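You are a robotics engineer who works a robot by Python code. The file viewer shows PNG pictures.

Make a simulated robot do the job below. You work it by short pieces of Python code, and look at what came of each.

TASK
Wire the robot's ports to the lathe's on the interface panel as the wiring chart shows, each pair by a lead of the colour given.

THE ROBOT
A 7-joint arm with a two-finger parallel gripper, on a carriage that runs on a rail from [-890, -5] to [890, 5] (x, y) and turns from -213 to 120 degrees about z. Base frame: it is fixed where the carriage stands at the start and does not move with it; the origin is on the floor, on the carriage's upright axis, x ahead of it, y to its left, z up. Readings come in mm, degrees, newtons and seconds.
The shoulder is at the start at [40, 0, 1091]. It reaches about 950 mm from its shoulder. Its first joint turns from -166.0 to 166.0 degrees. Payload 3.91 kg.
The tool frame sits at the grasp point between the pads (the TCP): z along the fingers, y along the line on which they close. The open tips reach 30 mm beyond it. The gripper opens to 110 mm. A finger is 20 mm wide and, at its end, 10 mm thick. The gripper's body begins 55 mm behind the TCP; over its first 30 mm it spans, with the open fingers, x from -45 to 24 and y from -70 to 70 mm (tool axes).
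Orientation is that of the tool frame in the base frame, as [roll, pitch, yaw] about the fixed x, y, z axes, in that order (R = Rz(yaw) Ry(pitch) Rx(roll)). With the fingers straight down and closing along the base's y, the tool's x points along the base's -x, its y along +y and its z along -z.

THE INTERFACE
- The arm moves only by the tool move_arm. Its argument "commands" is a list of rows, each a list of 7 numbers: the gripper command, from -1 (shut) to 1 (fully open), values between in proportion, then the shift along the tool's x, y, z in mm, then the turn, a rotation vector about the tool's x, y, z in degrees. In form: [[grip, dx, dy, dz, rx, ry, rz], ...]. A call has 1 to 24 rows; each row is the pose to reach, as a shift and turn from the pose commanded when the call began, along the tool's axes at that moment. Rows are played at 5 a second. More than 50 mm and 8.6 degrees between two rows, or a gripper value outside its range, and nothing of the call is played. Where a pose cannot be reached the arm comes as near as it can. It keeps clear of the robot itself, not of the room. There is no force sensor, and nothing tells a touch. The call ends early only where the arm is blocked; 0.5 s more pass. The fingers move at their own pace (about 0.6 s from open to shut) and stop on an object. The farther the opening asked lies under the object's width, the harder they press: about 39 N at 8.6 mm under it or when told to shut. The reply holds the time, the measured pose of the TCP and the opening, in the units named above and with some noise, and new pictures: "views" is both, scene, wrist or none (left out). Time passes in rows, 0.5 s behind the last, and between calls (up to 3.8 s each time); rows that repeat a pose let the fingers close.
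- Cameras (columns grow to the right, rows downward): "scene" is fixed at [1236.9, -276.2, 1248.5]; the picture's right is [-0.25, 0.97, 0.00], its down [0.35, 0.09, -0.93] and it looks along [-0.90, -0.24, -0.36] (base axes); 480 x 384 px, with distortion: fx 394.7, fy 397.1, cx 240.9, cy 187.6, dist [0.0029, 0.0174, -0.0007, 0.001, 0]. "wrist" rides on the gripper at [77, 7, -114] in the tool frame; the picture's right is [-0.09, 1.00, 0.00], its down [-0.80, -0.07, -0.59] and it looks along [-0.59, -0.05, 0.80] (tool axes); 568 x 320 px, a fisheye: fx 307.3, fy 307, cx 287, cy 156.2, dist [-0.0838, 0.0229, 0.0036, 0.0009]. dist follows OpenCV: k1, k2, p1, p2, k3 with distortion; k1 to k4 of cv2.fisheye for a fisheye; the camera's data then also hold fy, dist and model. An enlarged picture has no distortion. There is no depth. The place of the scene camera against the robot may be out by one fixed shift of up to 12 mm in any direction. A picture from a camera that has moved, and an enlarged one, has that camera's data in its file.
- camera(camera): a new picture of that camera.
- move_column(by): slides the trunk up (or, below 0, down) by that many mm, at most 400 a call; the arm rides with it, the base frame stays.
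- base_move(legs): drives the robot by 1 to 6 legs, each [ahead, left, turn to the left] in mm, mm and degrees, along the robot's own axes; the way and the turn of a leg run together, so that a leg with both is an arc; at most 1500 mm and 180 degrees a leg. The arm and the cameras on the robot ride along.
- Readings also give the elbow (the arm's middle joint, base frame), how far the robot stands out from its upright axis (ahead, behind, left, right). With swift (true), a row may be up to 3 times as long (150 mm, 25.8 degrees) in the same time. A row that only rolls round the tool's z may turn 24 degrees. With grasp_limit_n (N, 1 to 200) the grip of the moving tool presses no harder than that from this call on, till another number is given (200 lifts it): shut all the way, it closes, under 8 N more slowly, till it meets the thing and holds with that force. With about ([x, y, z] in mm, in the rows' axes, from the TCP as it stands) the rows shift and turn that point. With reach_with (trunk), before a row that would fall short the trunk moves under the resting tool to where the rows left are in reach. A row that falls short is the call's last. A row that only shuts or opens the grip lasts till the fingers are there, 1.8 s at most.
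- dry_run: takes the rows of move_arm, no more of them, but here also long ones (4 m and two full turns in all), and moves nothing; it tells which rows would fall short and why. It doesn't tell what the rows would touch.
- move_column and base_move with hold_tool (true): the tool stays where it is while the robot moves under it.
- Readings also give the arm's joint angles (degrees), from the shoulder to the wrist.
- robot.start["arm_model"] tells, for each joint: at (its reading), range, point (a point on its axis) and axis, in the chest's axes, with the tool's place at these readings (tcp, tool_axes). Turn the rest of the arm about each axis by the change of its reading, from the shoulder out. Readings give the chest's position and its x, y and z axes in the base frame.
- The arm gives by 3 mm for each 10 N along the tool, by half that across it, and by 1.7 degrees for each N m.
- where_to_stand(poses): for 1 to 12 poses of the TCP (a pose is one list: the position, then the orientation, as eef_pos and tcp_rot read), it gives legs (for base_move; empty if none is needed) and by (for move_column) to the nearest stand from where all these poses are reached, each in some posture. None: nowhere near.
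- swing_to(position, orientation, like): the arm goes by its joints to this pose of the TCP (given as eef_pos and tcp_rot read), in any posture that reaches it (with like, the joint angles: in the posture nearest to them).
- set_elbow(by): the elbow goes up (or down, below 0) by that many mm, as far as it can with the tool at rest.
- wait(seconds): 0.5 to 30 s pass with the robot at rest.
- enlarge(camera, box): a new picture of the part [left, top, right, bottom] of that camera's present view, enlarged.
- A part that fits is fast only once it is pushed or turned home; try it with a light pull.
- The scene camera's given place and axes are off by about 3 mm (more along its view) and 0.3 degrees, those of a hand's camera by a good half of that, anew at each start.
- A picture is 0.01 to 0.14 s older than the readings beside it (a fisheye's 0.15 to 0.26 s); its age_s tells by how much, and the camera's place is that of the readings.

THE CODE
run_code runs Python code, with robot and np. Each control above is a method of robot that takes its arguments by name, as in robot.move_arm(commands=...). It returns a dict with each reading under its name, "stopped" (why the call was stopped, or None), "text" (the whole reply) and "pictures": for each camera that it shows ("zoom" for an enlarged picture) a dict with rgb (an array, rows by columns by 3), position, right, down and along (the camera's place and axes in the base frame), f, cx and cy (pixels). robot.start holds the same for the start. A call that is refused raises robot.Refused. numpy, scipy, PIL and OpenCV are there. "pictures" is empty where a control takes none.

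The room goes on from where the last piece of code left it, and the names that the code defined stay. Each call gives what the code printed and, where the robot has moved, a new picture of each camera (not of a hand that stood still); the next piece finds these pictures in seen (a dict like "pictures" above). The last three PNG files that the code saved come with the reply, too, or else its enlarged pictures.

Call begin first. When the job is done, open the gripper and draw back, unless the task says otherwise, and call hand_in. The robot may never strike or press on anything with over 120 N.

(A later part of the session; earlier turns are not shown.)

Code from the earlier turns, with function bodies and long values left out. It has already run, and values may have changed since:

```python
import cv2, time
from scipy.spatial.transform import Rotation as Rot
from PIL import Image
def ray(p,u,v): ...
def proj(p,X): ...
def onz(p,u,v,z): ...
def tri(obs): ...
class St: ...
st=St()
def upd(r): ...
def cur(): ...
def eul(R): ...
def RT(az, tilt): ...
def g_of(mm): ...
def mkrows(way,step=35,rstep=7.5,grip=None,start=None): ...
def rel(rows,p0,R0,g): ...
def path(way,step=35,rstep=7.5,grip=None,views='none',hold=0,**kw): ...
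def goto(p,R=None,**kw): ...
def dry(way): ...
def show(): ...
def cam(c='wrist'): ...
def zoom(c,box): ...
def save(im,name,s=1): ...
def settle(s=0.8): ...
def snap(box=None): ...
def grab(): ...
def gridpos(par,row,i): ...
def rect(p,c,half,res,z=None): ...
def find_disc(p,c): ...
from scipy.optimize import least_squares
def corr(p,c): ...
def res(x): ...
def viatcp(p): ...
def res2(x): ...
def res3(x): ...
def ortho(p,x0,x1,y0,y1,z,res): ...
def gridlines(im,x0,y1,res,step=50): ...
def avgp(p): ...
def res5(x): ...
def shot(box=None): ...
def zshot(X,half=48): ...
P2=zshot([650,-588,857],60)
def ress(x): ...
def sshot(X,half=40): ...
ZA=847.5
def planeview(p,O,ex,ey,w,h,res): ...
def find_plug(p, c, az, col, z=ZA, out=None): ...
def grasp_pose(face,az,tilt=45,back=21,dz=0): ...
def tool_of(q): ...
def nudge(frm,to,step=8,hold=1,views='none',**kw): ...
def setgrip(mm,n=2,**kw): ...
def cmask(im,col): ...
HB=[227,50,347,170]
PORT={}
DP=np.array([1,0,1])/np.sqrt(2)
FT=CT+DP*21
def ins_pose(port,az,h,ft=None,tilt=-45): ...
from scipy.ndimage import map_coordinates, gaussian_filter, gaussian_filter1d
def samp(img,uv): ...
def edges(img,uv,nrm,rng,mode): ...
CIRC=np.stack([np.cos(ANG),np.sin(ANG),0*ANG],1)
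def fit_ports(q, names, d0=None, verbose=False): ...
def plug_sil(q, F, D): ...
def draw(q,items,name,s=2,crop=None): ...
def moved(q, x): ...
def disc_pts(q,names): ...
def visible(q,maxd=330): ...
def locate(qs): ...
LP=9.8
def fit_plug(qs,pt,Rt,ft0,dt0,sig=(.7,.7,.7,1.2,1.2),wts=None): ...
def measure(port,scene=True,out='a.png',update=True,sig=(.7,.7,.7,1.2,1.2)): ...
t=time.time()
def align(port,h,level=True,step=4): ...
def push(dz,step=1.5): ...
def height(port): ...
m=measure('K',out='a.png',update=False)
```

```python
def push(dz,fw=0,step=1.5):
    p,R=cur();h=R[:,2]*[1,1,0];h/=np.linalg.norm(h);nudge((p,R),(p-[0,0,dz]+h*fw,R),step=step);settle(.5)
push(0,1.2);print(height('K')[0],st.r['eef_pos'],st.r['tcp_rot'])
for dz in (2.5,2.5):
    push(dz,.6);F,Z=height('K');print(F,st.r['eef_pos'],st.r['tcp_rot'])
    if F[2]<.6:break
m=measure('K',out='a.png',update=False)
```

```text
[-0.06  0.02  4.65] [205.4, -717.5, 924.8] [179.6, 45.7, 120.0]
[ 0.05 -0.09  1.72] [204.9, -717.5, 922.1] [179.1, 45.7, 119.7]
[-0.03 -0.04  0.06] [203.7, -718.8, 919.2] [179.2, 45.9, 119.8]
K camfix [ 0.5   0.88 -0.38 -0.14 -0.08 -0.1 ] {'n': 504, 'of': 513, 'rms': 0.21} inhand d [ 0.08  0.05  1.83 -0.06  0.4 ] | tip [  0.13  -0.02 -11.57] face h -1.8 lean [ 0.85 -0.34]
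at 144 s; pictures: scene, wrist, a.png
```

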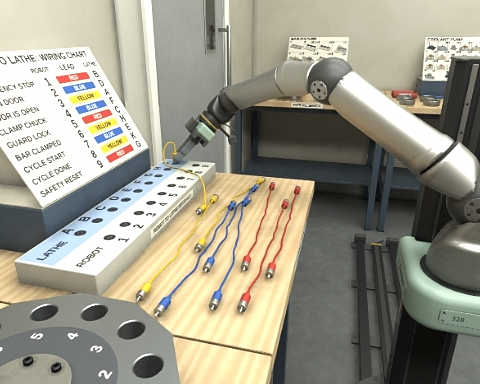

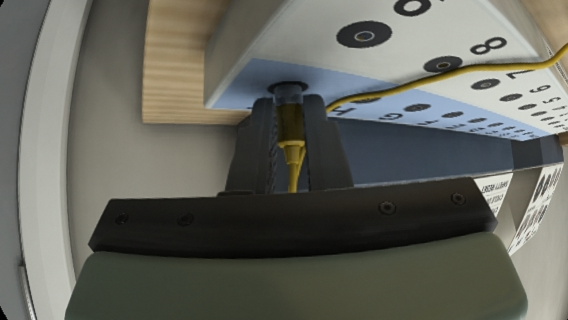

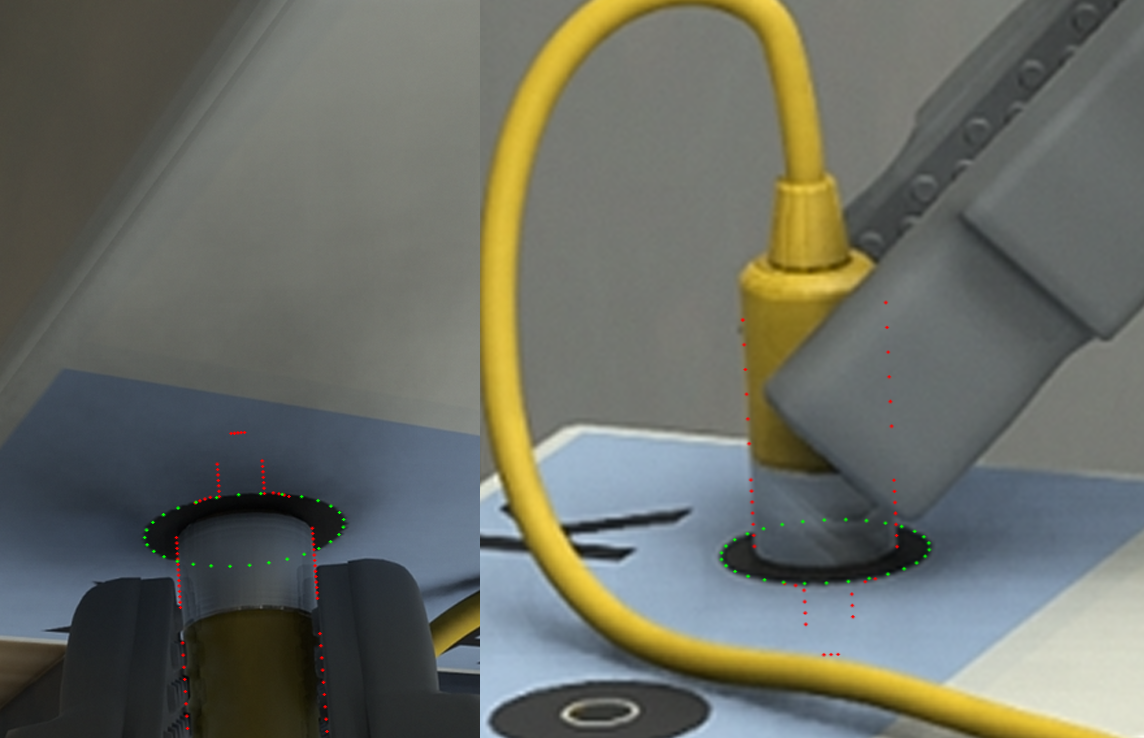

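```python
push(2,.4);print('push',height('K')[0],st.r['tcp_rot'])
push(-8,-2.8,step=2);print('neutral',height('K')[0],st.r['tcp_rot'])
push(-1.2);print('pull',height('K')[0],st.r['tcp_rot'])
push(2.2);print('back',height('K')[0],st.r['tcp_rot'])
st.full.add('K')
setgrip(24,n=3);p,R=cur()
save(sshot(PORT['K']+[0,0,20],32),'a.png',1.5)
goto(p-R[:,2]*40+[0,0,5],R,step=10);goto(p-R[:,2]*60+[0,0,70],R);settle(.5)
save(sshot([330,-650,900],55),'b.png',1.5)
```

```text
push [-0.04 -0.04  0.05] [179.2, 45.9, 119.8]
neutral [-0.03 -0.06  0.06] [179.1, 45.5, 119.6]
pull [-0.04 -0.05  0.08] [179.0, 45.4, 119.5]
back [-0.03  0.    0.08] [179.3, 45.6, 119.6]
at 153 s; pictures: scene, wrist, a.png, b.png
```

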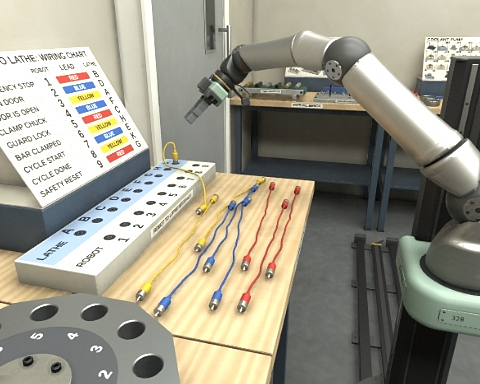

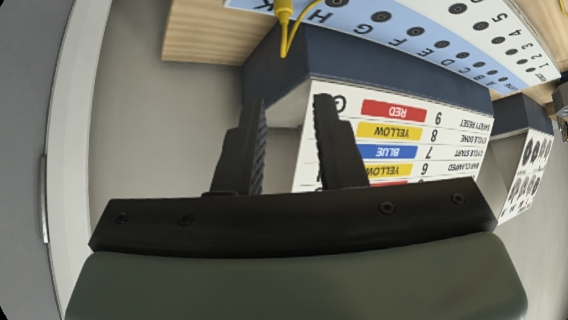

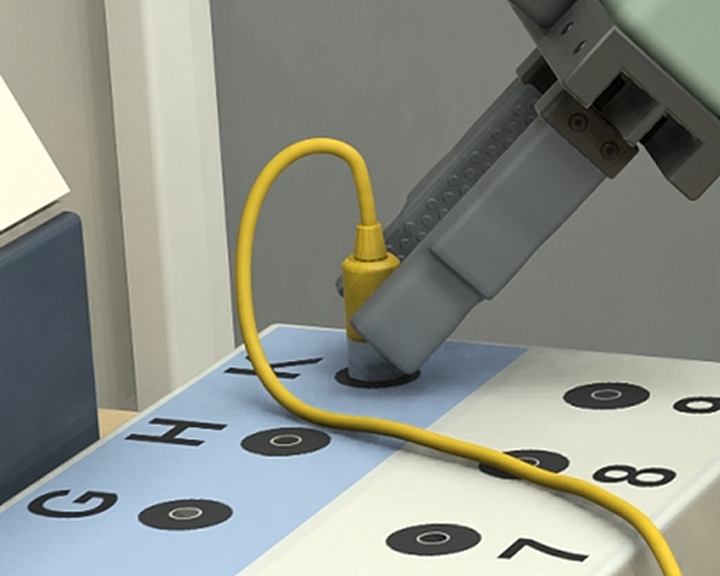

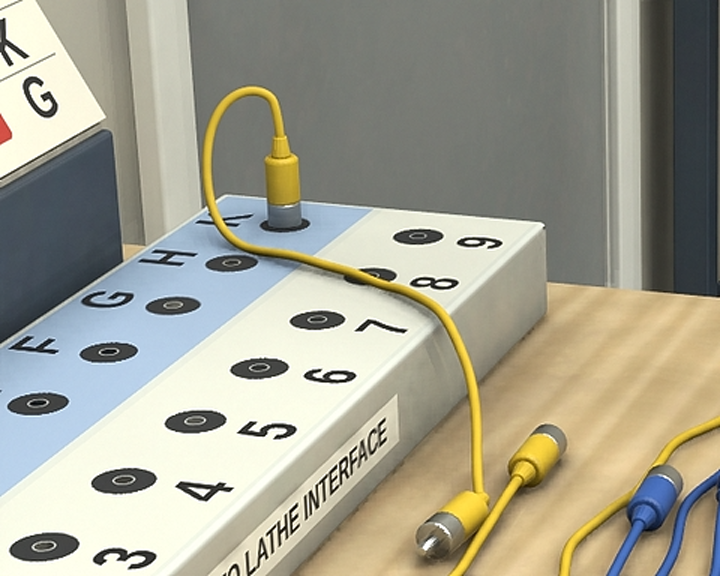

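```python
def topmap(q,cx,cy,w=130,h=100,res=.3,z=ZA,name='a.png'):
    im=gridlines(ortho(q,cx-w,cx+w,cy-h,cy+h,z,res),cx-w,cy+h,res,20 if w<160 else 50);save(im,name)
path([([300,-580,1060],RT(70,0)),([400,-570,1040],RT(0,45))],grip=g_of(110));settle();show()
Q=shot([180,0,400,200]);topmap(Q,410,-570)
```

```text
t 158.0 pos [400.7, -569.6, 1039.2] rot [-179.6, -44.9, -0.3] gap 110.0 q [84.1, 39.2, -41.2, 70.2, 62.5, 104.6, 58.2] base [394.4, 1.2, 0.0] trunk [-386.0, 204.0]
at 158 s; pictures: scene, wrist, a.png
```

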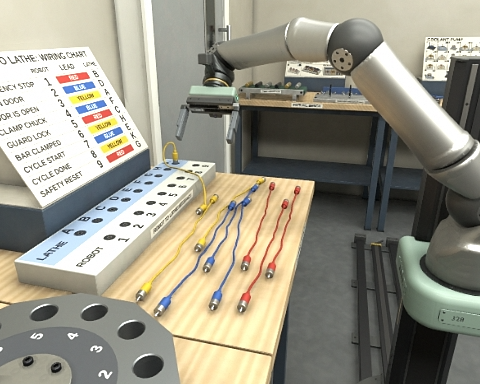

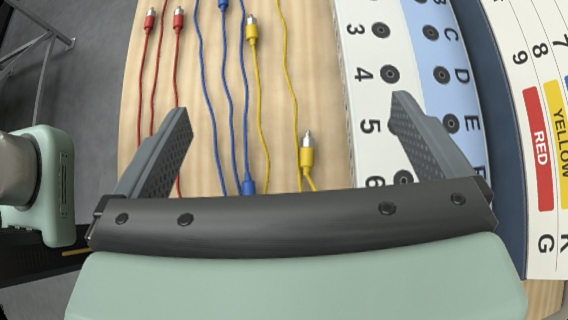

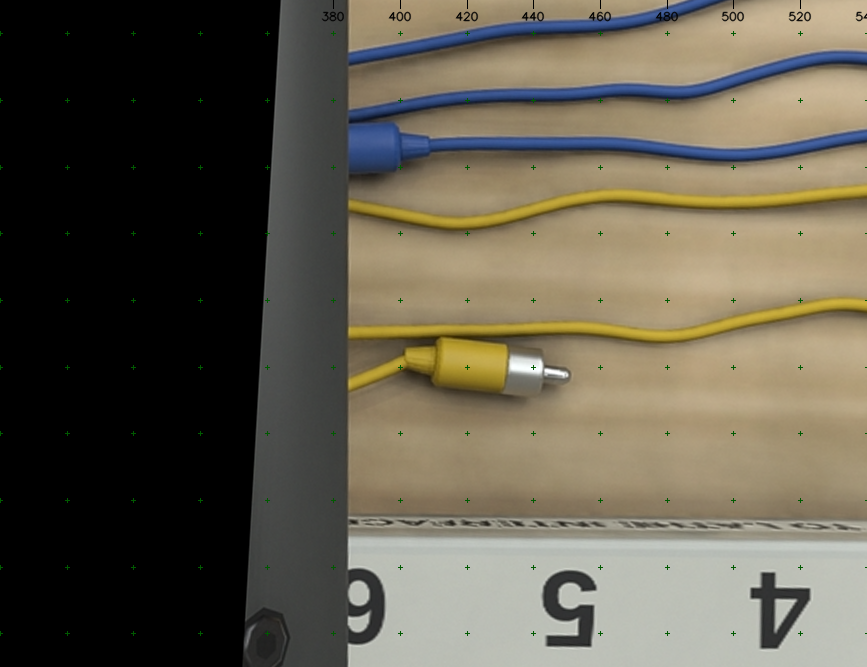

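```python
CT=np.array([-5.4,0.5,25.4]);FT=CT+DP*21+np.array([.707,0,-.707])*.7
def dirv(az): return np.array([np.cos(np.radians(az)),np.sin(np.radians(az)),0])
def look_plug(f,a,col,z=ZA,out='a.png'):
    Q=zshot(np.array(f)-dirv(a)*15,70);r=find_plug(Q,(np.array(f)-dirv(a)*21)[:2],a,col,z=z,out=out)
    assert r is not None and 14<r[2]<16.2,('plug fit',r)
    return Q,r[0],r[1],r[2]
def approach(f,a,col,gap=24,dz=0,tilt=45,back=21,z=ZA,via=True):
    p,R=grasp_pose(f,a,tilt,back,dz)
    if via: goto(p+[0,0,100],R,grip=g_of(gap))
    goto(p+[0,0,35],R,grip=g_of(gap));settle(.6)
    Q,f,a,w=look_plug(f,a,col,z);p,R=grasp_pose(f,a,tilt,back,dz)
    nudge(tool_of(Q),(p+[0,0,8],R));settle(.5)
    Q,f,a,w=look_plug(f,a,col,z);p,R=grasp_pose(f,a,tilt,back,dz);print('plug',f,'az %.1f w %.2f'%(a,w),'err',tool_of(Q)[0]-p)
    st.gp=(Q,f,a,p,R);return f,a
def descend():
    Q,f,a,p,R=st.gp;nudge(tool_of(Q),(p,R),step=4);settle(.5)
    W=shot();print('at grasp err',tool_of(W)[0]-p)
f,a,w=find_plug(Q,[421,-579],-5,'y');print(f,a,w)
f,a=approach(f,a,'y',gap=22,dz=3.8);descend()
setgrip(0,n=4);show()
p,R=cur();f2=np.array([f[0]-6,-594,ZA]);p2,R2=grasp_pose(f2,0,dz=3.8)
path([(p+[0,0,2],R),(p2+[0,0,2],R2),(p2,R2)],step=5,rstep=2);settle(.5)
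save(zshot(f2-[15,0,0],70),'b.png');save(sshot(f2-[15,0,-10],32),'c.png',1.5)
```

```text
few edge samples 0
[ 441.92 -581.91  847.5 ] -10.341604295120549 0.0
few edge samples 0
Traceback (most recent call last):
  File "code36", line 20, in <module>
    f,a=approach(f,a,'y',gap=22,dz=3.8);descend()
        ~~~~~~~~^^^^^^^^^^^^^^^^^^^^^^^
  File "code36", line 12, in approach
    Q,f,a,w=look_plug(f,a,col,z);p,R=grasp_pose(f,a,tilt,back,dz)
            ~~~~~~~~~^^^^^^^^^^^
  File "code36", line 6, in look_plug
    assert r is not None and 14<r[2]<16.2,('plug fit',r)
           ^^^^^^^^^^^^^^^^^^^^^^^^^^^^^^
AssertionError: ('plug fit', (array([ 440.53, -585.33,  847.5 ]), np.float64(-16.855709259487536), np.float64(0.0)))
at 161 s; pictures: scene, wrist, a.png
```

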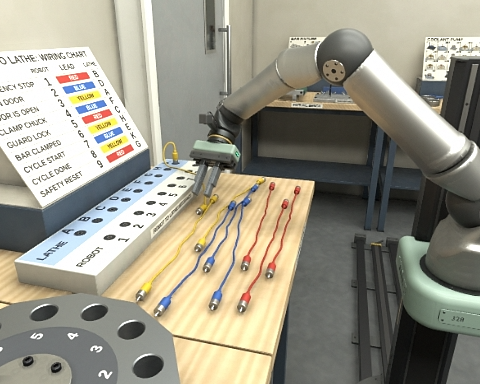

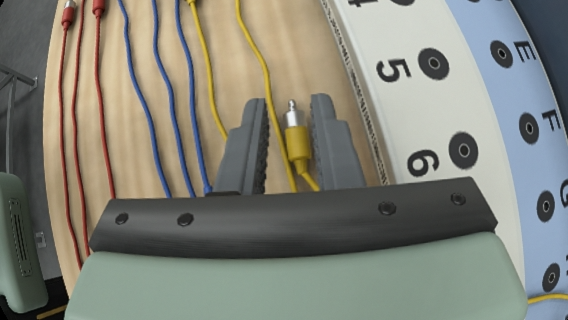

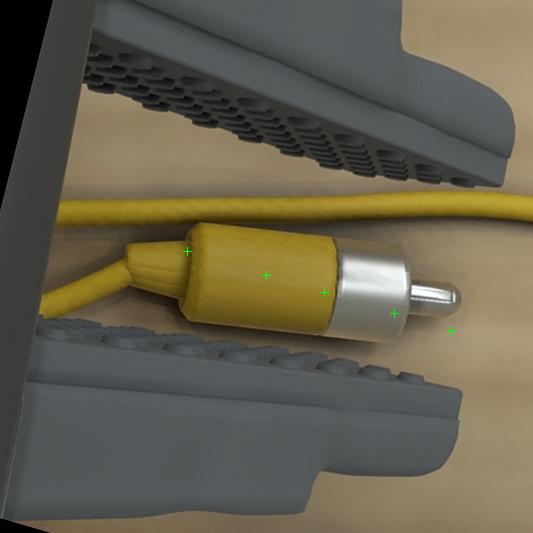

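```python
def find_plug(p,c,az,col,z=ZA,out=None):
    res_=.15;im,xs=rect(p,np.array([c[0],c[1],z]),40,res_);m=cmask(im,col)
    m=cv2.morphologyEx(m,cv2.MORPH_CLOSE,np.ones((3,3),np.uint8))
    k=cv2.getStructuringElement(cv2.MORPH_ELLIPSE,(int(11/res_)|1,)*2)
    o=cv2.morphologyEx(m,cv2.MORPH_OPEN,k);n,lab,stt,cen=cv2.connectedComponentsWithStats(o)
    if n<2:
        if out: save(im,out)
        return None
    j=1+np.argmin(np.linalg.norm(cen[1:]-len(xs)/2,axis=1));m0=np.array([c[0]+xs[0]+cen[j][0]*res_,c[1]-xs[0]-cen[j][1]*res_])
    mf=gaussian_filter(m.astype(float),1.5)
    def val(P): return map_coordinates(mf,[(c[1]-xs[0]-P[...,1])/res_,(P[...,0]-c[0]-xs[0])/res_],order=1)
    v=np.r_[m0,z]-p['position']
    def score(x):
        d=dirv(x[2])[:2];nn=np.array([-d[1],d[0]]);o=m0+d*x[0]+nn*x[1];hw=7.5*np.hypot(1,v[:2]@nn/v[2])
        s=np.linspace(-7.5,8.5,17)[:,None];t=np.linspace(-4,4,9)[:,None];sc=0
        for sg in(-1,1):
            for e in(.25,.6,1.2): sc+=(val(o+d*s+nn*sg*(hw-e))-val(o+d*s+nn*sg*(hw+e))).mean()
        for e in(.3,1,2): sc+=(val(o+nn*t+d*(10.5-e))-val(o+nn*t+d*(10.5+e))).mean()
        return sc/9
    best=max((score([a,b,az+t]),a,b,az+t) for t in range(-36,37,4) for a in(-1.5,0,1.5) for b in(-1.5,-.75,0,.75,1.5))
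    from scipy.optimize import minimize
    x=np.array(best[1:],float);r=minimize(lambda x:-score(x),x,method='Nelder-Mead',options=dict(initial_simplex=np.vstack([x,x+np.diag([.7,.4,2])]),xatol=.02,fatol=1e-4));x=r.x
    d=dirv(x[2])[:2];nn=np.array([-d[1],d[0]]);front=m0+d*(x[0]+10.5)+nn*x[1]
    v=np.r_[front,z]-p['position'];front=front-d*(v[:2]@d)/abs(v[2])*6.8
    face=np.r_[front+d*11,z]
    if out:
        im=im.copy()
        for s in (0,-11,-21,-32.5):
          for t in(-7.5,0,7.5):
            q=face[:2]+d*s+nn*t;cv2.drawMarker(im,(int((q[0]-c[0]-xs[0])/res_),int((c[1]-q[1]-xs[0])/res_)),(0,255,0),cv2.MARKER_CROSS,7,1)
        save(im,out)
    return face,x[2],-r.fun
def look_plug(f,a,col,z=ZA,out='a.png'):
    Q=zshot(np.array(f)-dirv(a)*15,70);r=find_plug(Q,(np.array(f)-dirv(a)*21)[:2],a,col,z=z,out=out)
    assert r is not None and r[2]>.55,('plug fit',r)
    return Q,r[0],r[1],r[2]
print(find_plug(P2,[648,-591],0,'y'))
Q,f,a,w=look_plug(f,a,'y');print(f,a,w)
f,a=approach(f,a,'y',gap=22,dz=3.8,via=False);descend()
setgrip(0,n=4);show()
p,R=cur();f2=np.array([f[0]-6,-594,ZA]);p2,R2=grasp_pose(f2,0,dz=3.8)
path([(p+[0,0,2],R),(p2+[0,0,2],R2),(p2,R2)],step=5,rstep=2);settle(.5)
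save(zshot(f2-[15,0,0],70),'b.png');save(sshot(f2-[15,0,-10],32),'c.png',1.5)
```

```text
(array([ 668.12, -592.39,  847.5 ]), np.float64(-0.3176436396098803), np.float64(0.8967553811083254))
[ 441.01 -582.24  847.5 ] -6.132331445419779 0.7418079995180875
Traceback (most recent call last):
  File "code37", line 40, in <module>
    f,a=approach(f,a,'y',gap=22,dz=3.8,via=False);descend()
        ~~~~~~~~^^^^^^^^^^^^^^^^^^^^^^^^^^^^^^^^^
  File "code36", line 14, in approach
    Q,f,a,w=look_plug(f,a,col,z);p,R=grasp_pose(f,a,tilt,back,dz);print('plug',f,'az %.1f w %.2f'%(a,w),'err',tool_of(Q)[0]-p)
            ~~~~~~~~~^^^^^^^^^^^
  File "code37", line 36, in look_plug
    assert r is not None and r[2]>.55,('plug fit',r)
           ^^^^^^^^^^^^^^^^^^^^^^^^^^
AssertionError: ('plug fit', None)
at 163 s; pictures: scene, wrist, a.png
```

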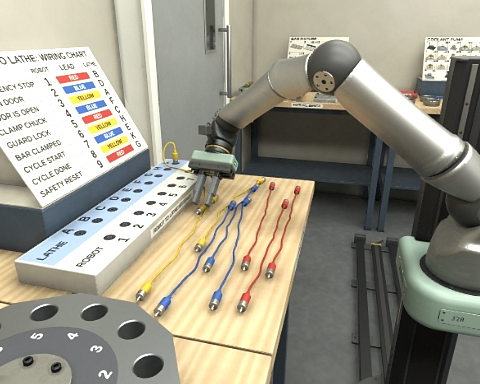

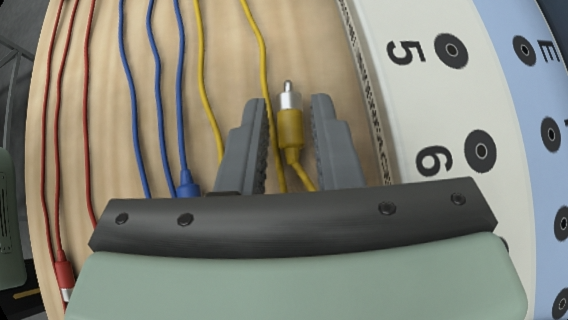

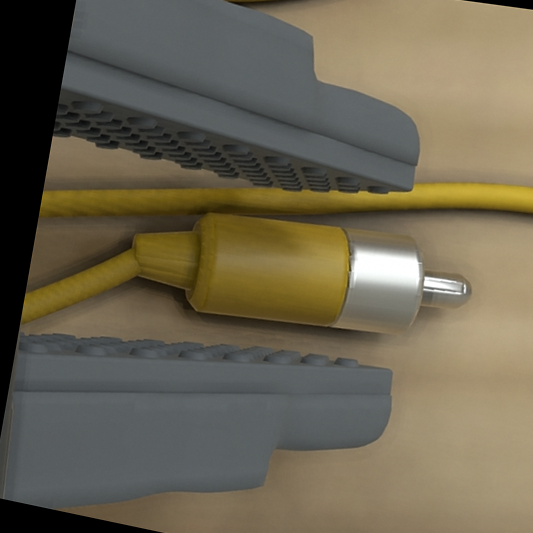

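```python
im=np.array(Image.open('a.png'));h=cv2.cvtColor(im,cv2.COLOR_RGB2HSV)
print(h[170:350:6,280].T)
_cm=cmask
def cmask(im,col):
    h=cv2.cvtColor(cv2.GaussianBlur(np.ascontiguousarray(im).astype(np.uint8),(3,3),0),cv2.COLOR_RGB2HSV).astype(int);H,S,Vv=h[...,0],h[...,1],h[...,2]
    if col=='y': m=((H>=19)&(H<=34)&(S>125)&(Vv>45))|((H>=21)&(H<=34)&(S>85)&(Vv>90))
    if col=='b': m=(H>=100)&(H<=125)&(S>70)&(Vv>40)
    if col=='r': m=((H<=8)|(H>=170))&(S>70)&(Vv>35)
    return m.astype(np.uint8)
save(cmask(im,'y')*255,'b.png')
```

```text
[[ 25  30  23  23  23  22  23  21  20  22  22  23  22  23  22  22  22  22  22  23  23  23  23  22  21  19  19  19  18  18]
 [ 27  46  47 146 184 175 200 216  89 188 199 192 180 167 138 115 122 145 164 180 188 192 195 191 176 113  97  84  87  80]
 [ 56  39  70 101 140 130  97  59  57 122 110 109 112 122 135 146 142 142 137 130 126 113 110  96  90 106  50  85 103 105]]
at 163 s; pictures: b.png
```

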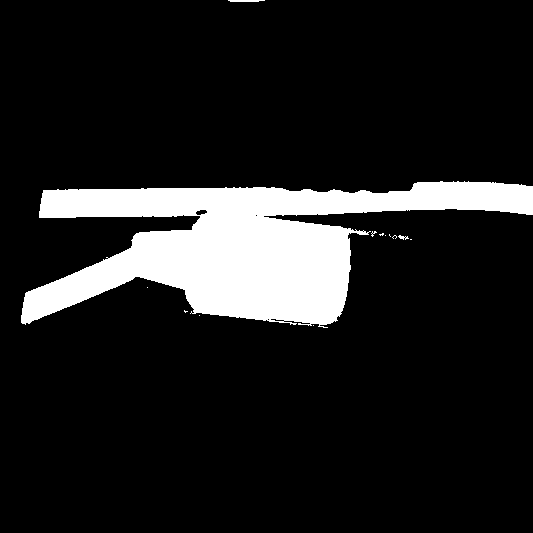

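```python
def relook(f,a,col,dz=0,tilt=45,back=21,z=ZA):
    Q,f,a,w=look_plug(f,a,col,z);p,R=grasp_pose(f,a,tilt,back,dz);print('plug',f,'az %.1f w %.2f'%(a,w),'err',tool_of(Q)[0]-p)
    st.gp=(Q,f,a,p,R);return f,a
f,a=relook(f,a,'y',dz=3.8);descend()
setgrip(0,n=4);show()
p,R=cur();f2=np.array([f[0]-6,-594,ZA]);p2,R2=grasp_pose(f2,0,dz=3.8)
path([(p+[0,0,2],R),(p2+[0,0,2],R2),(p2,R2)],step=5,rstep=2);settle(.5)
save(zshot(f2-[15,0,0],70),'b.png');save(sshot(f2-[15,0,-10],32),'c.png',1.5)
```

```text
plug [ 440.82 -581.84  847.5 ] az -6.3 w 0.74 err [-1.03 -0.07  9.24]
at grasp err [-0.03 -1.85 -0.48]
t 166.1 pos [406.6, -580.2, 873.1] rot [-179.6, -45.0, -6.4] gap 13.6 q [83.4, 47.3, -37.5, 84.8, 68.0, 87.6, 46.5] base [394.4, 1.2, 0.0] trunk [-386.0, 204.0]
at 168 s; pictures: scene, wrist, a.png, b.png, c.png
```

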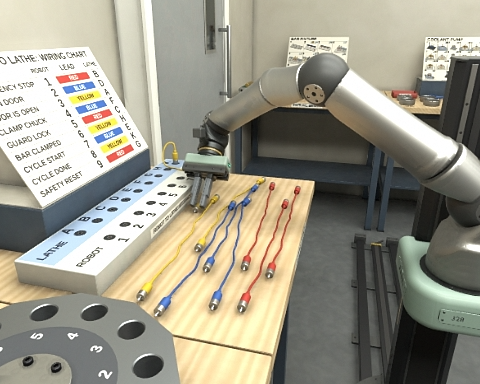

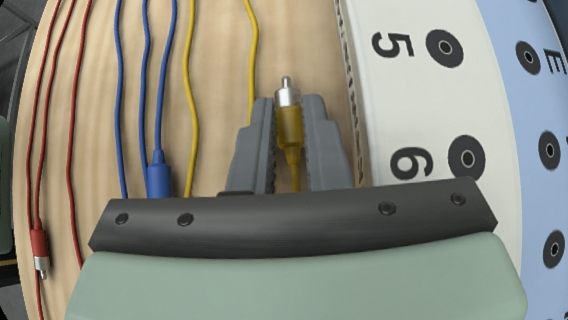

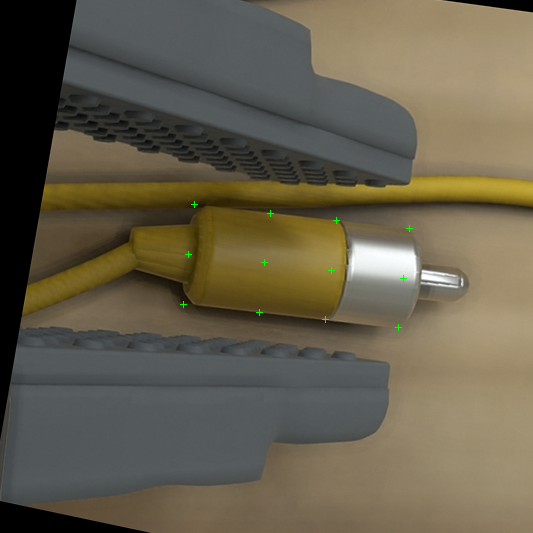

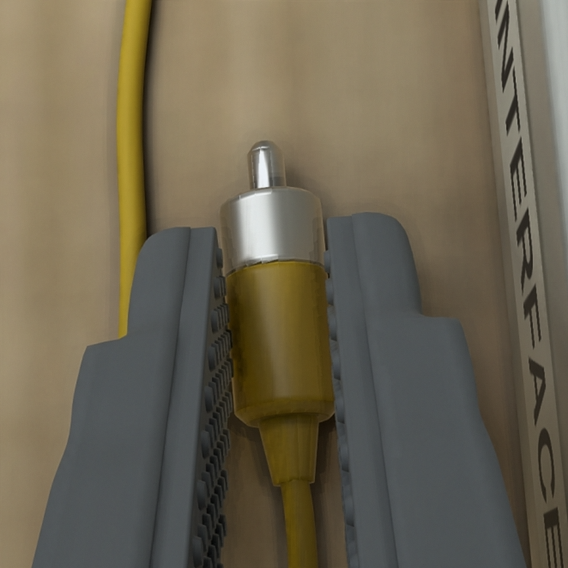

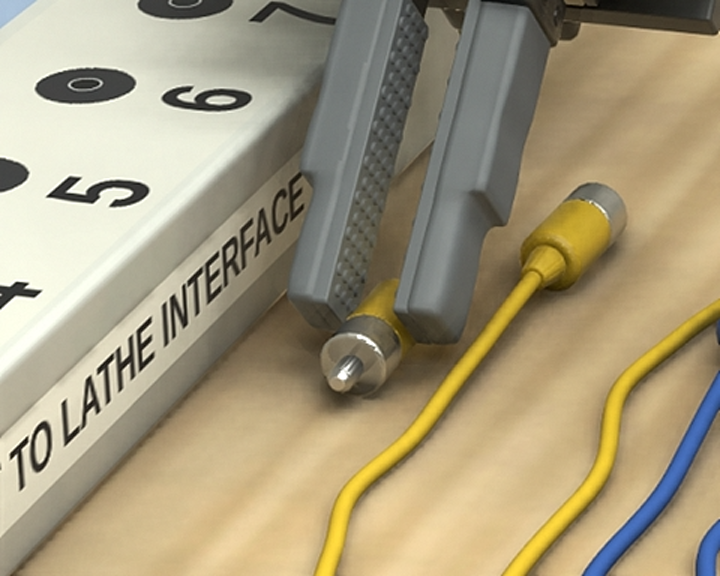

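```python
setgrip(21.5,n=3);settle(.5)
f,a=relook(f2,0,'y');descend()
save(sshot(f2-[15,0,-10],32),'c.png',1.5)
setgrip(0,n=4);show()
p,R=cur();goto(p+[0,0,15],R,step=8);goto(p+[-10,0,60],R);settle(.5)
save(shot(HB),'b.png')
```

```text
plug [ 434.   -593.17  847.5 ] az 0.4 w 0.89 err [0.58 0.14 3.  ]
at grasp err [-2.09  1.31 -0.09]
t 171.5 pos [396.9, -592.2, 869.1] rot [-180.0, -45.0, 0.6] gap 13.7 q [86.1, 51.2, -36.0, 76.8, 65.6, 92.5, 44.7] base [394.4, 1.2, 0.0] trunk [-386.0, 204.0]
at 174 s; pictures: scene, wrist, a.png, c.png, b.png
```

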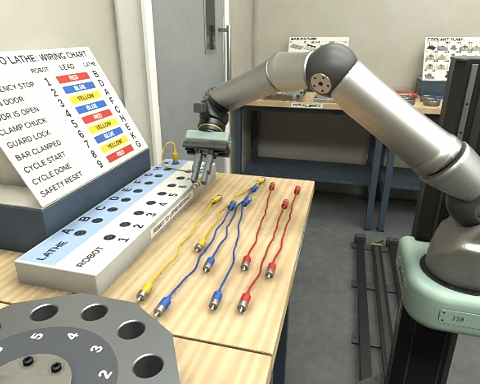

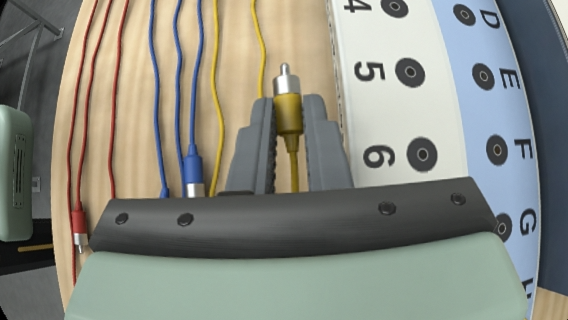

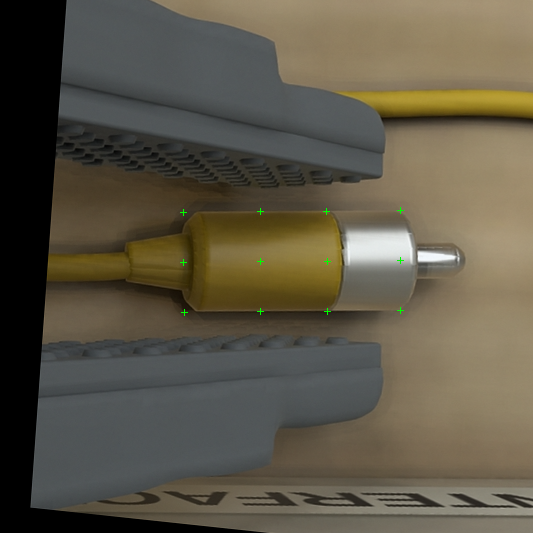

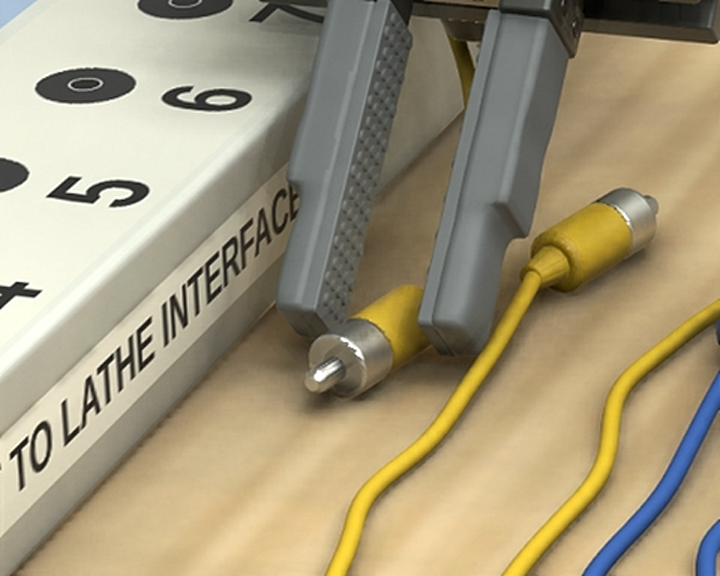

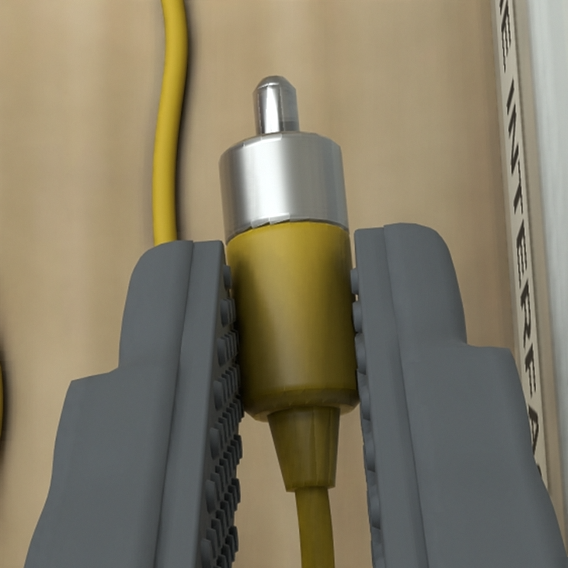

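```python
def inhand(col,out='b.png'):
    Z=shot(HB);pt,Rt=tool_of(Z);F=pt+Rt@FT;D=Rt@DP;v=F-Z['position'];v-=D*(v@D);v/=np.linalg.norm(v);n=np.cross(D,v)
    m=cmask(Z['rgb'],col).astype(float)[...,None];ss=np.arange(-22,2,.1)
    pr=np.mean([samp(m,proj(Z,F+D*ss[:,None]+7.5*(n*np.sin(t)-v*np.cos(t))))[:,0] for t in np.linspace(-.7,.7,9)],0)
    sc=[pr[max(0,i-40):i].mean()-pr[i:i+40].mean() for i in range(20,len(ss)-20)];s=ss[20+int(np.argmax(sc))]+11
    ft0=FT+DP*s
    ft,dt,x,E=fit_plug([Z],pt,Rt,ft0,DP,(1,1,.7,1.,3));st.ft,st.dt=ft,dt
    print('inhand s %.1f'%s,'fit',x,'gap',st.r['finger_gap'])
    draw(Z,[(plug_sil(Z,pt+Rt@ft,Rt@dt)[0],(255,0,0))],out,1.3,[120,0,460,568]);return s
inhand('y')
def ins_pose(port,az,h,tilt=-45):
    R=RT(az,tilt);return PORT[port]+[0,0,h]-R@st.ft,R
p8,R8=ins_pose('8',70,25)
path([([380,-590,1000],RT(10,20)),([330,-600,1010],RT(40,-15)),([290,-600,1000],RT(70,-45))],step=20,rstep=5);settle(.5)
save(sshot([290,-660,930],55),'a.png',1.5)
path([(p8+[0,0,20],R8),(p8,R8)],step=12);settle(.5)
save(sshot([290,-660,930],55),'c.png',1.5)
```

```text
inhand s 5.2 fit [-0.29 -0.69  0.08 -0.44 -1.23] gap 13.6
at 183 s; pictures: scene, wrist, b.png, a.png, c.png
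```

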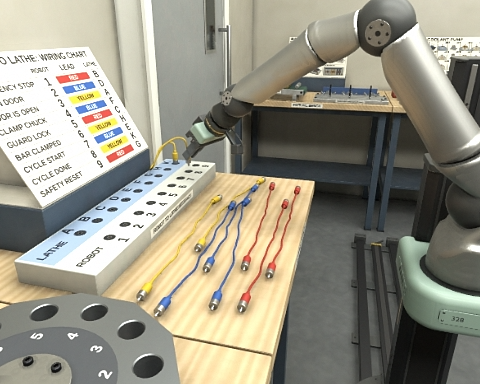

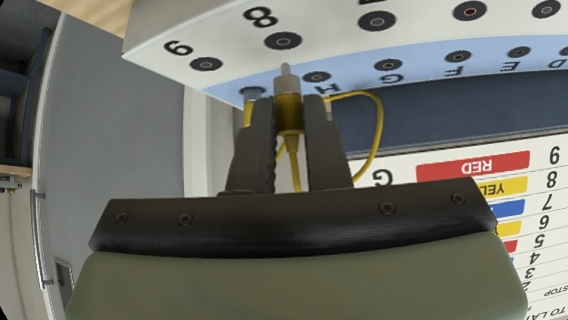

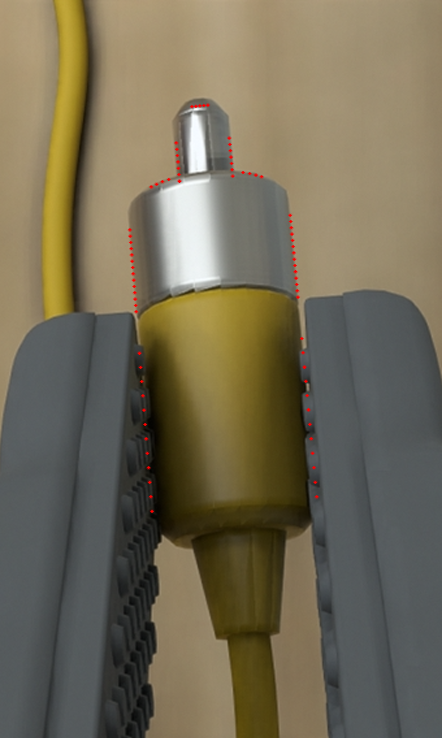

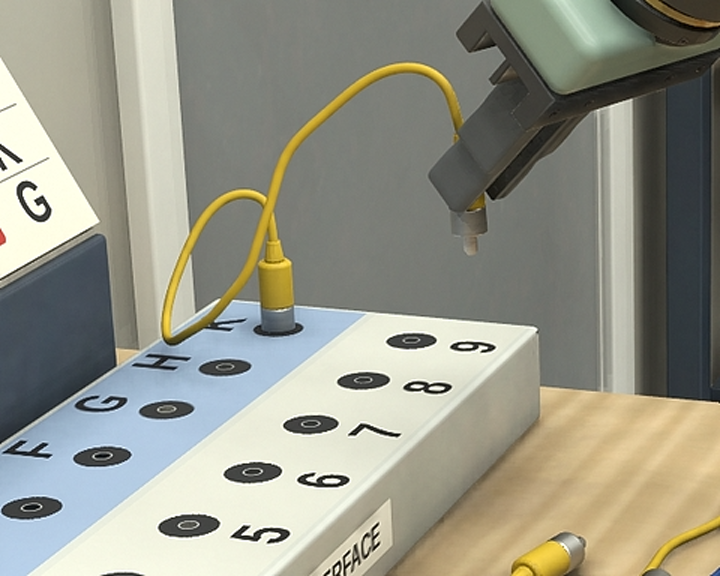

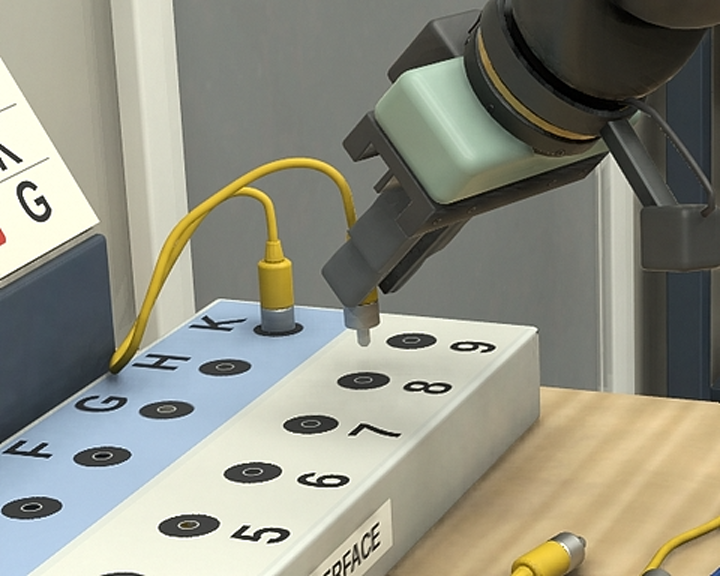

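```python
m=measure('8',sig=(1.5,.7,.7,2,1.5))
p8,R8=ins_pose('8',45,20);goto(p8,R8,step=10,rstep=4);settle(.6)
m=measure('8',scene=False,update=False,out=None);align('8',12.5);m=measure('8',out='b.png',update=False)
save(sshot([290,-680,930],55),'c.png',1.5)
```

```text
8 camfix [ 0.31 -0.04 -0.31 -0.12  0.15 -0.08] {'n': 654, 'of': 659, 'rms': 0.18} inhand d [ 0.99  0.29 -0.16  3.    0.22] | tip [ 0.83  1.43 15.54] face h 25.3 lean [-0.14  2.31]
8 camfix [-0.26  1.27 -0.48 -0.01  0.16 -0.11] {'n': 513, 'of': 518, 'rms': 0.21} inhand d [ 0.09  0.05  0.17  0.35 -0.06] | tip [ 2.01  0.91 11.4 ] face h 21.2 lean [1.15 2.75]
8 camfix [-0.21  0.18 -0.21  0.03  0.17 -0.12] {'n': 522, 'of': 525, 'rms': 0.22} inhand d [-0.04  0.06  0.33  1.33  0.42] | tip [-0.37  0.35  2.18] face h 12.0 lean [1.07 0.65]
at 187 s; pictures: scene, wrist, a.png, b.png, c.png
```

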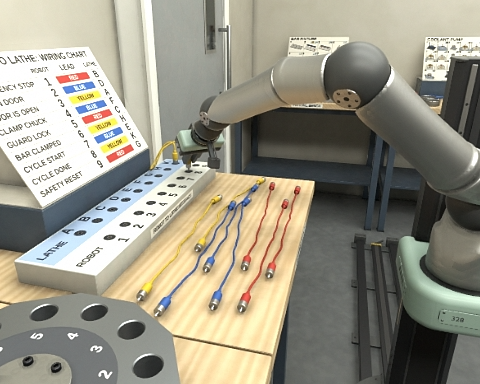

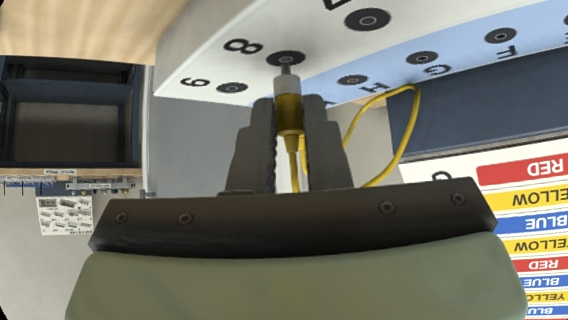

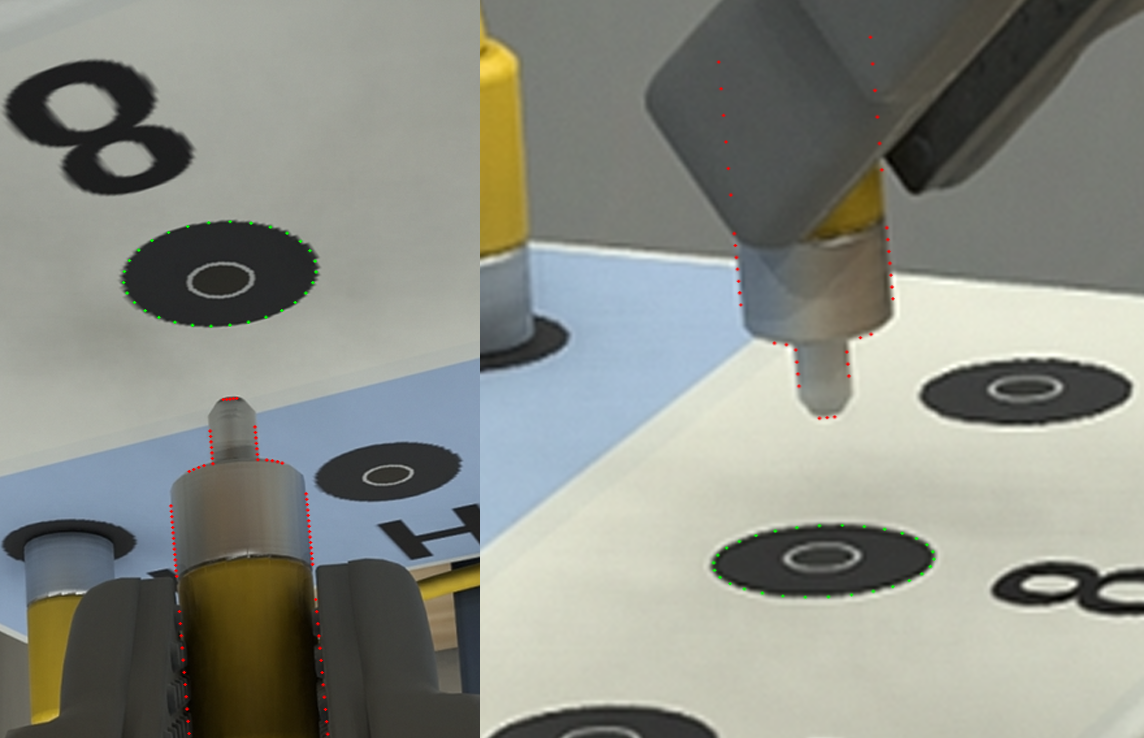

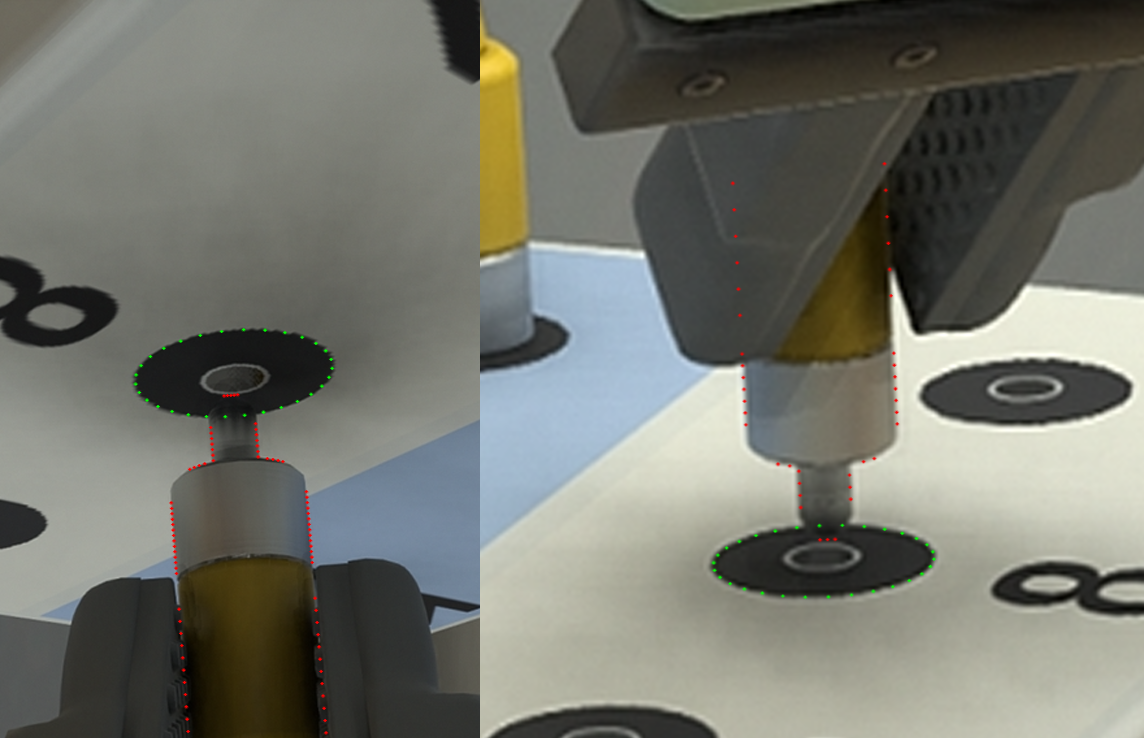

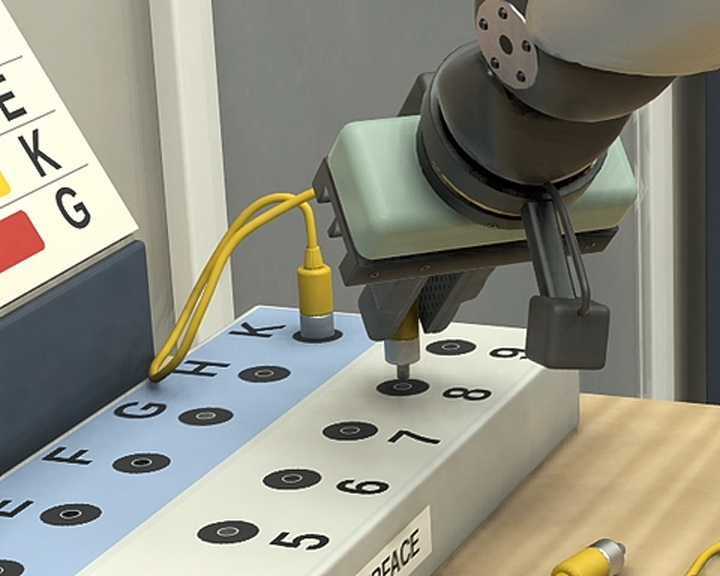

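```python
def border(Z,F,D,col):
    v=F-Z['position'];v-=D*(v@D);v/=np.linalg.norm(v);n=np.cross(D,v)
    img=cv2.GaussianBlur(np.ascontiguousarray(Z['rgb']),(3,3),0).astype(float);ss=np.arange(-20,-2,.05)
    pr=np.mean([samp(img,proj(Z,F+D*ss[:,None]+7.5*(n*np.sin(t)-v*np.cos(t)))) for t in np.linspace(-.6,.6,9)],0)
    R_,G_,B_=pr.T;s_=pr.sum(1)+15
    c={'y':(R_+G_)/2-B_,'b':B_-(R_+G_)/2,'r':R_-(G_+B_)/2}[col]/s_
    g=-gaussian_filter1d(c,8,order=1);return ss[np.argmax(g)]
def height(port,col):
    W=shot();Z=shot([222,0,352,130]);x,info,E=locate([W,Z]);Z=moved(Z,x);pt,Rt=tool_of(Z);F=pt+Rt@st.ft
    return F-PORT[port],border(Z,F,Rt@st.dt,col),Z
def seat(port,col,maxdef=13):
    F,b0,Z=height(port,col);m=st.m;st.b0=b0;st.full.add(port)
    align(port,5.5,level=False,step=2);st.cmd=5.5;st.fw=0
    return seat2(port,col,maxdef,first=True)
def seat2(port,col,maxdef=13,first=False):
    last=None
    for i in range(12):
        F,b,Z=height(port,col);h=F[2]-(b-st.b0);print(' cmd %.1f hand'%st.cmd,F,'slip %.2f plug h %.2f'%(st.b0-b,h))
        if first and i==0 and (h>8.6 or np.hypot(*F[:2])>1.2): print('NOT ENTERED');save(Z,'a.png');return False
        if last is not None and h<1.0 and last-h<.2: break
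        if F[2]-st.cmd>maxdef or st.b0-b>(st.ft-FT)@DP+4.5 or np.hypot(*F[:2])>1.6: print('STUCK');save(Z,'a.png');return False
        dz=3 if h>1.0 else 2;last=h
        fw=max(0,(F[2]-st.cmd+1.5)*.22)-st.fw;push(dz,fw);st.cmd-=dz;st.fw+=fw
    else: return False
    up=F[2]-st.cmd;push(-up,-st.fw,step=2.5);push(-1.3);F,b,Z=height(port,col);h2=F[2]-(b-st.b0);print(' light pull: plug h %.2f'%h2)
    push(2.0);st.Z=Z
    return h2-h<.4
def release(port,gap=23,backoff=35):
    setgrip(gap,n=3);p,R=cur()
    goto(p-R[:,2]*backoff+[0,0,3],R,step=10);goto(p-R[:,2]*(backoff+25)+[0,0,60],R);settle(.5)
ok=seat('8','y');print(ok)
if ok:
    release('8');save(sshot([290,-690,920],50),'c.png',1.5)
```

```text
cmd 5.5 hand [-0.2  -0.04  7.06] slip 0.00 plug h 7.06
 cmd 2.5 hand [-0.17  0.    5.73] slip 0.00 plug h 5.73
 cmd -0.5 hand [-0.16  0.07  4.64] slip 0.00 plug h 4.64
 cmd -3.5 hand [-0.2  -0.03  0.93] slip 0.00 plug h 0.93
 cmd -5.5 hand [-0.21 -0.04  0.3 ] slip 0.00 plug h 0.30
 cmd -7.5 hand [-0.23 -0.08  0.28] slip 0.00 plug h 0.28
 light pull: plug h 0.31
True
at 202 s; pictures: scene, wrist, c.png
```

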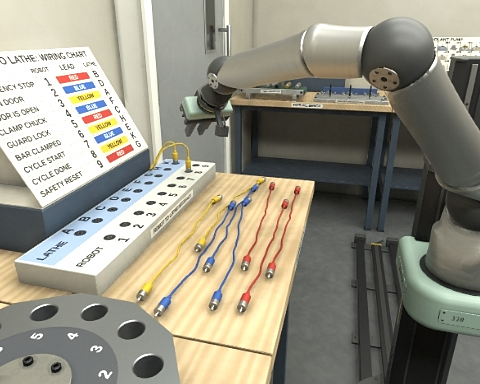

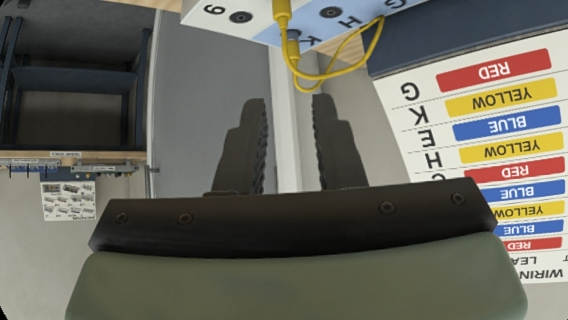

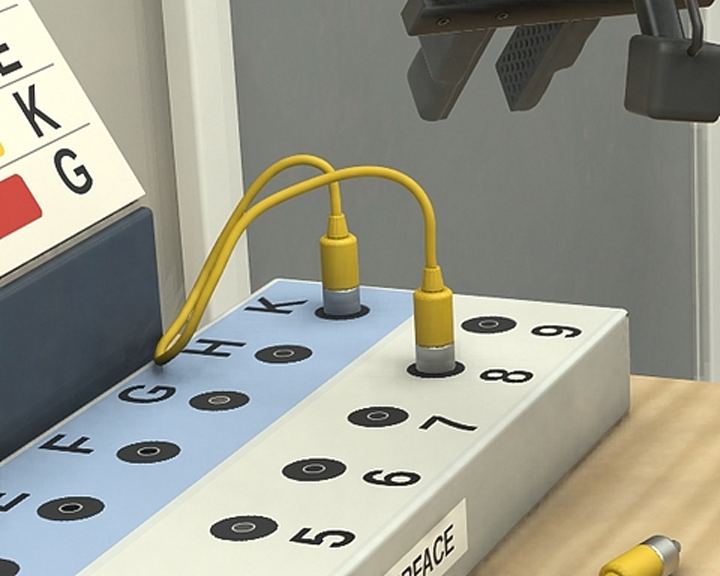

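```python
def survey(name='a.png',x=450):
    goto([x,-600,1150],RT(90,10),grip=g_of(110));settle();show()
    q=shot([110,0,460,200]);w=shot()
    a=ortho(q,120,860,-800,-320,ZA,.7);b=ortho(w,120,860,-800,-320,ZA,.7);mk=a.sum(2)==0;a[mk]=b[mk]
    save(gridlines(a,120,-320,.7),name);return q
goto([400,-580,1100],RT(70,-10));M=survey()
```

```text
SHORT [ 437.3 -594.6 1139.8] [ 450. -600. 1150.] t: 205.5
eef_pos: [437.3, -594.6, 1139.8]
tcp_rot: [-179.3, -5.3, 85.2]
finger_gap: 110.1
joint angles: [79.5, 45.2, -38.1, 29.3, 26.7, 115.4, -3.8]
elbow: [467.0, -289.0, 1189.3]
out of reach, approached as far as the arm can: row 4 (row 4: joint 6 at its end (1 is at the shoulder); short by 17.0 mm and 7.0 degrees)
joints allow a turn about the tool's z of: [170.0, -170.0]
trunk travel left (down, up): [-386.0, 204.0]
robot x, y, heading: [394.4, 1.2, 0.0]
stands out: [704.0, 1497.0, 220.0, 664.0]
chest position: [396.8, 2.2, 943.1]
chest axes: [[1.0, 0.0, 0.0001], [0.0, 1.0, 0.0], [-0.0001, 0.0, 1.0]]
t 206.3 pos [437.4, -594.7, 1139.7] rot [-179.4, -5.4, 85.1] gap 110.1 q [79.5, 45.2, -38.1, 29.3, 26.8, 115.3, -3.8] base [394.4, 1.2, 0.0] trunk [-386.0, 204.0]
at 206 s; pictures: scene, wrist, a.png
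```

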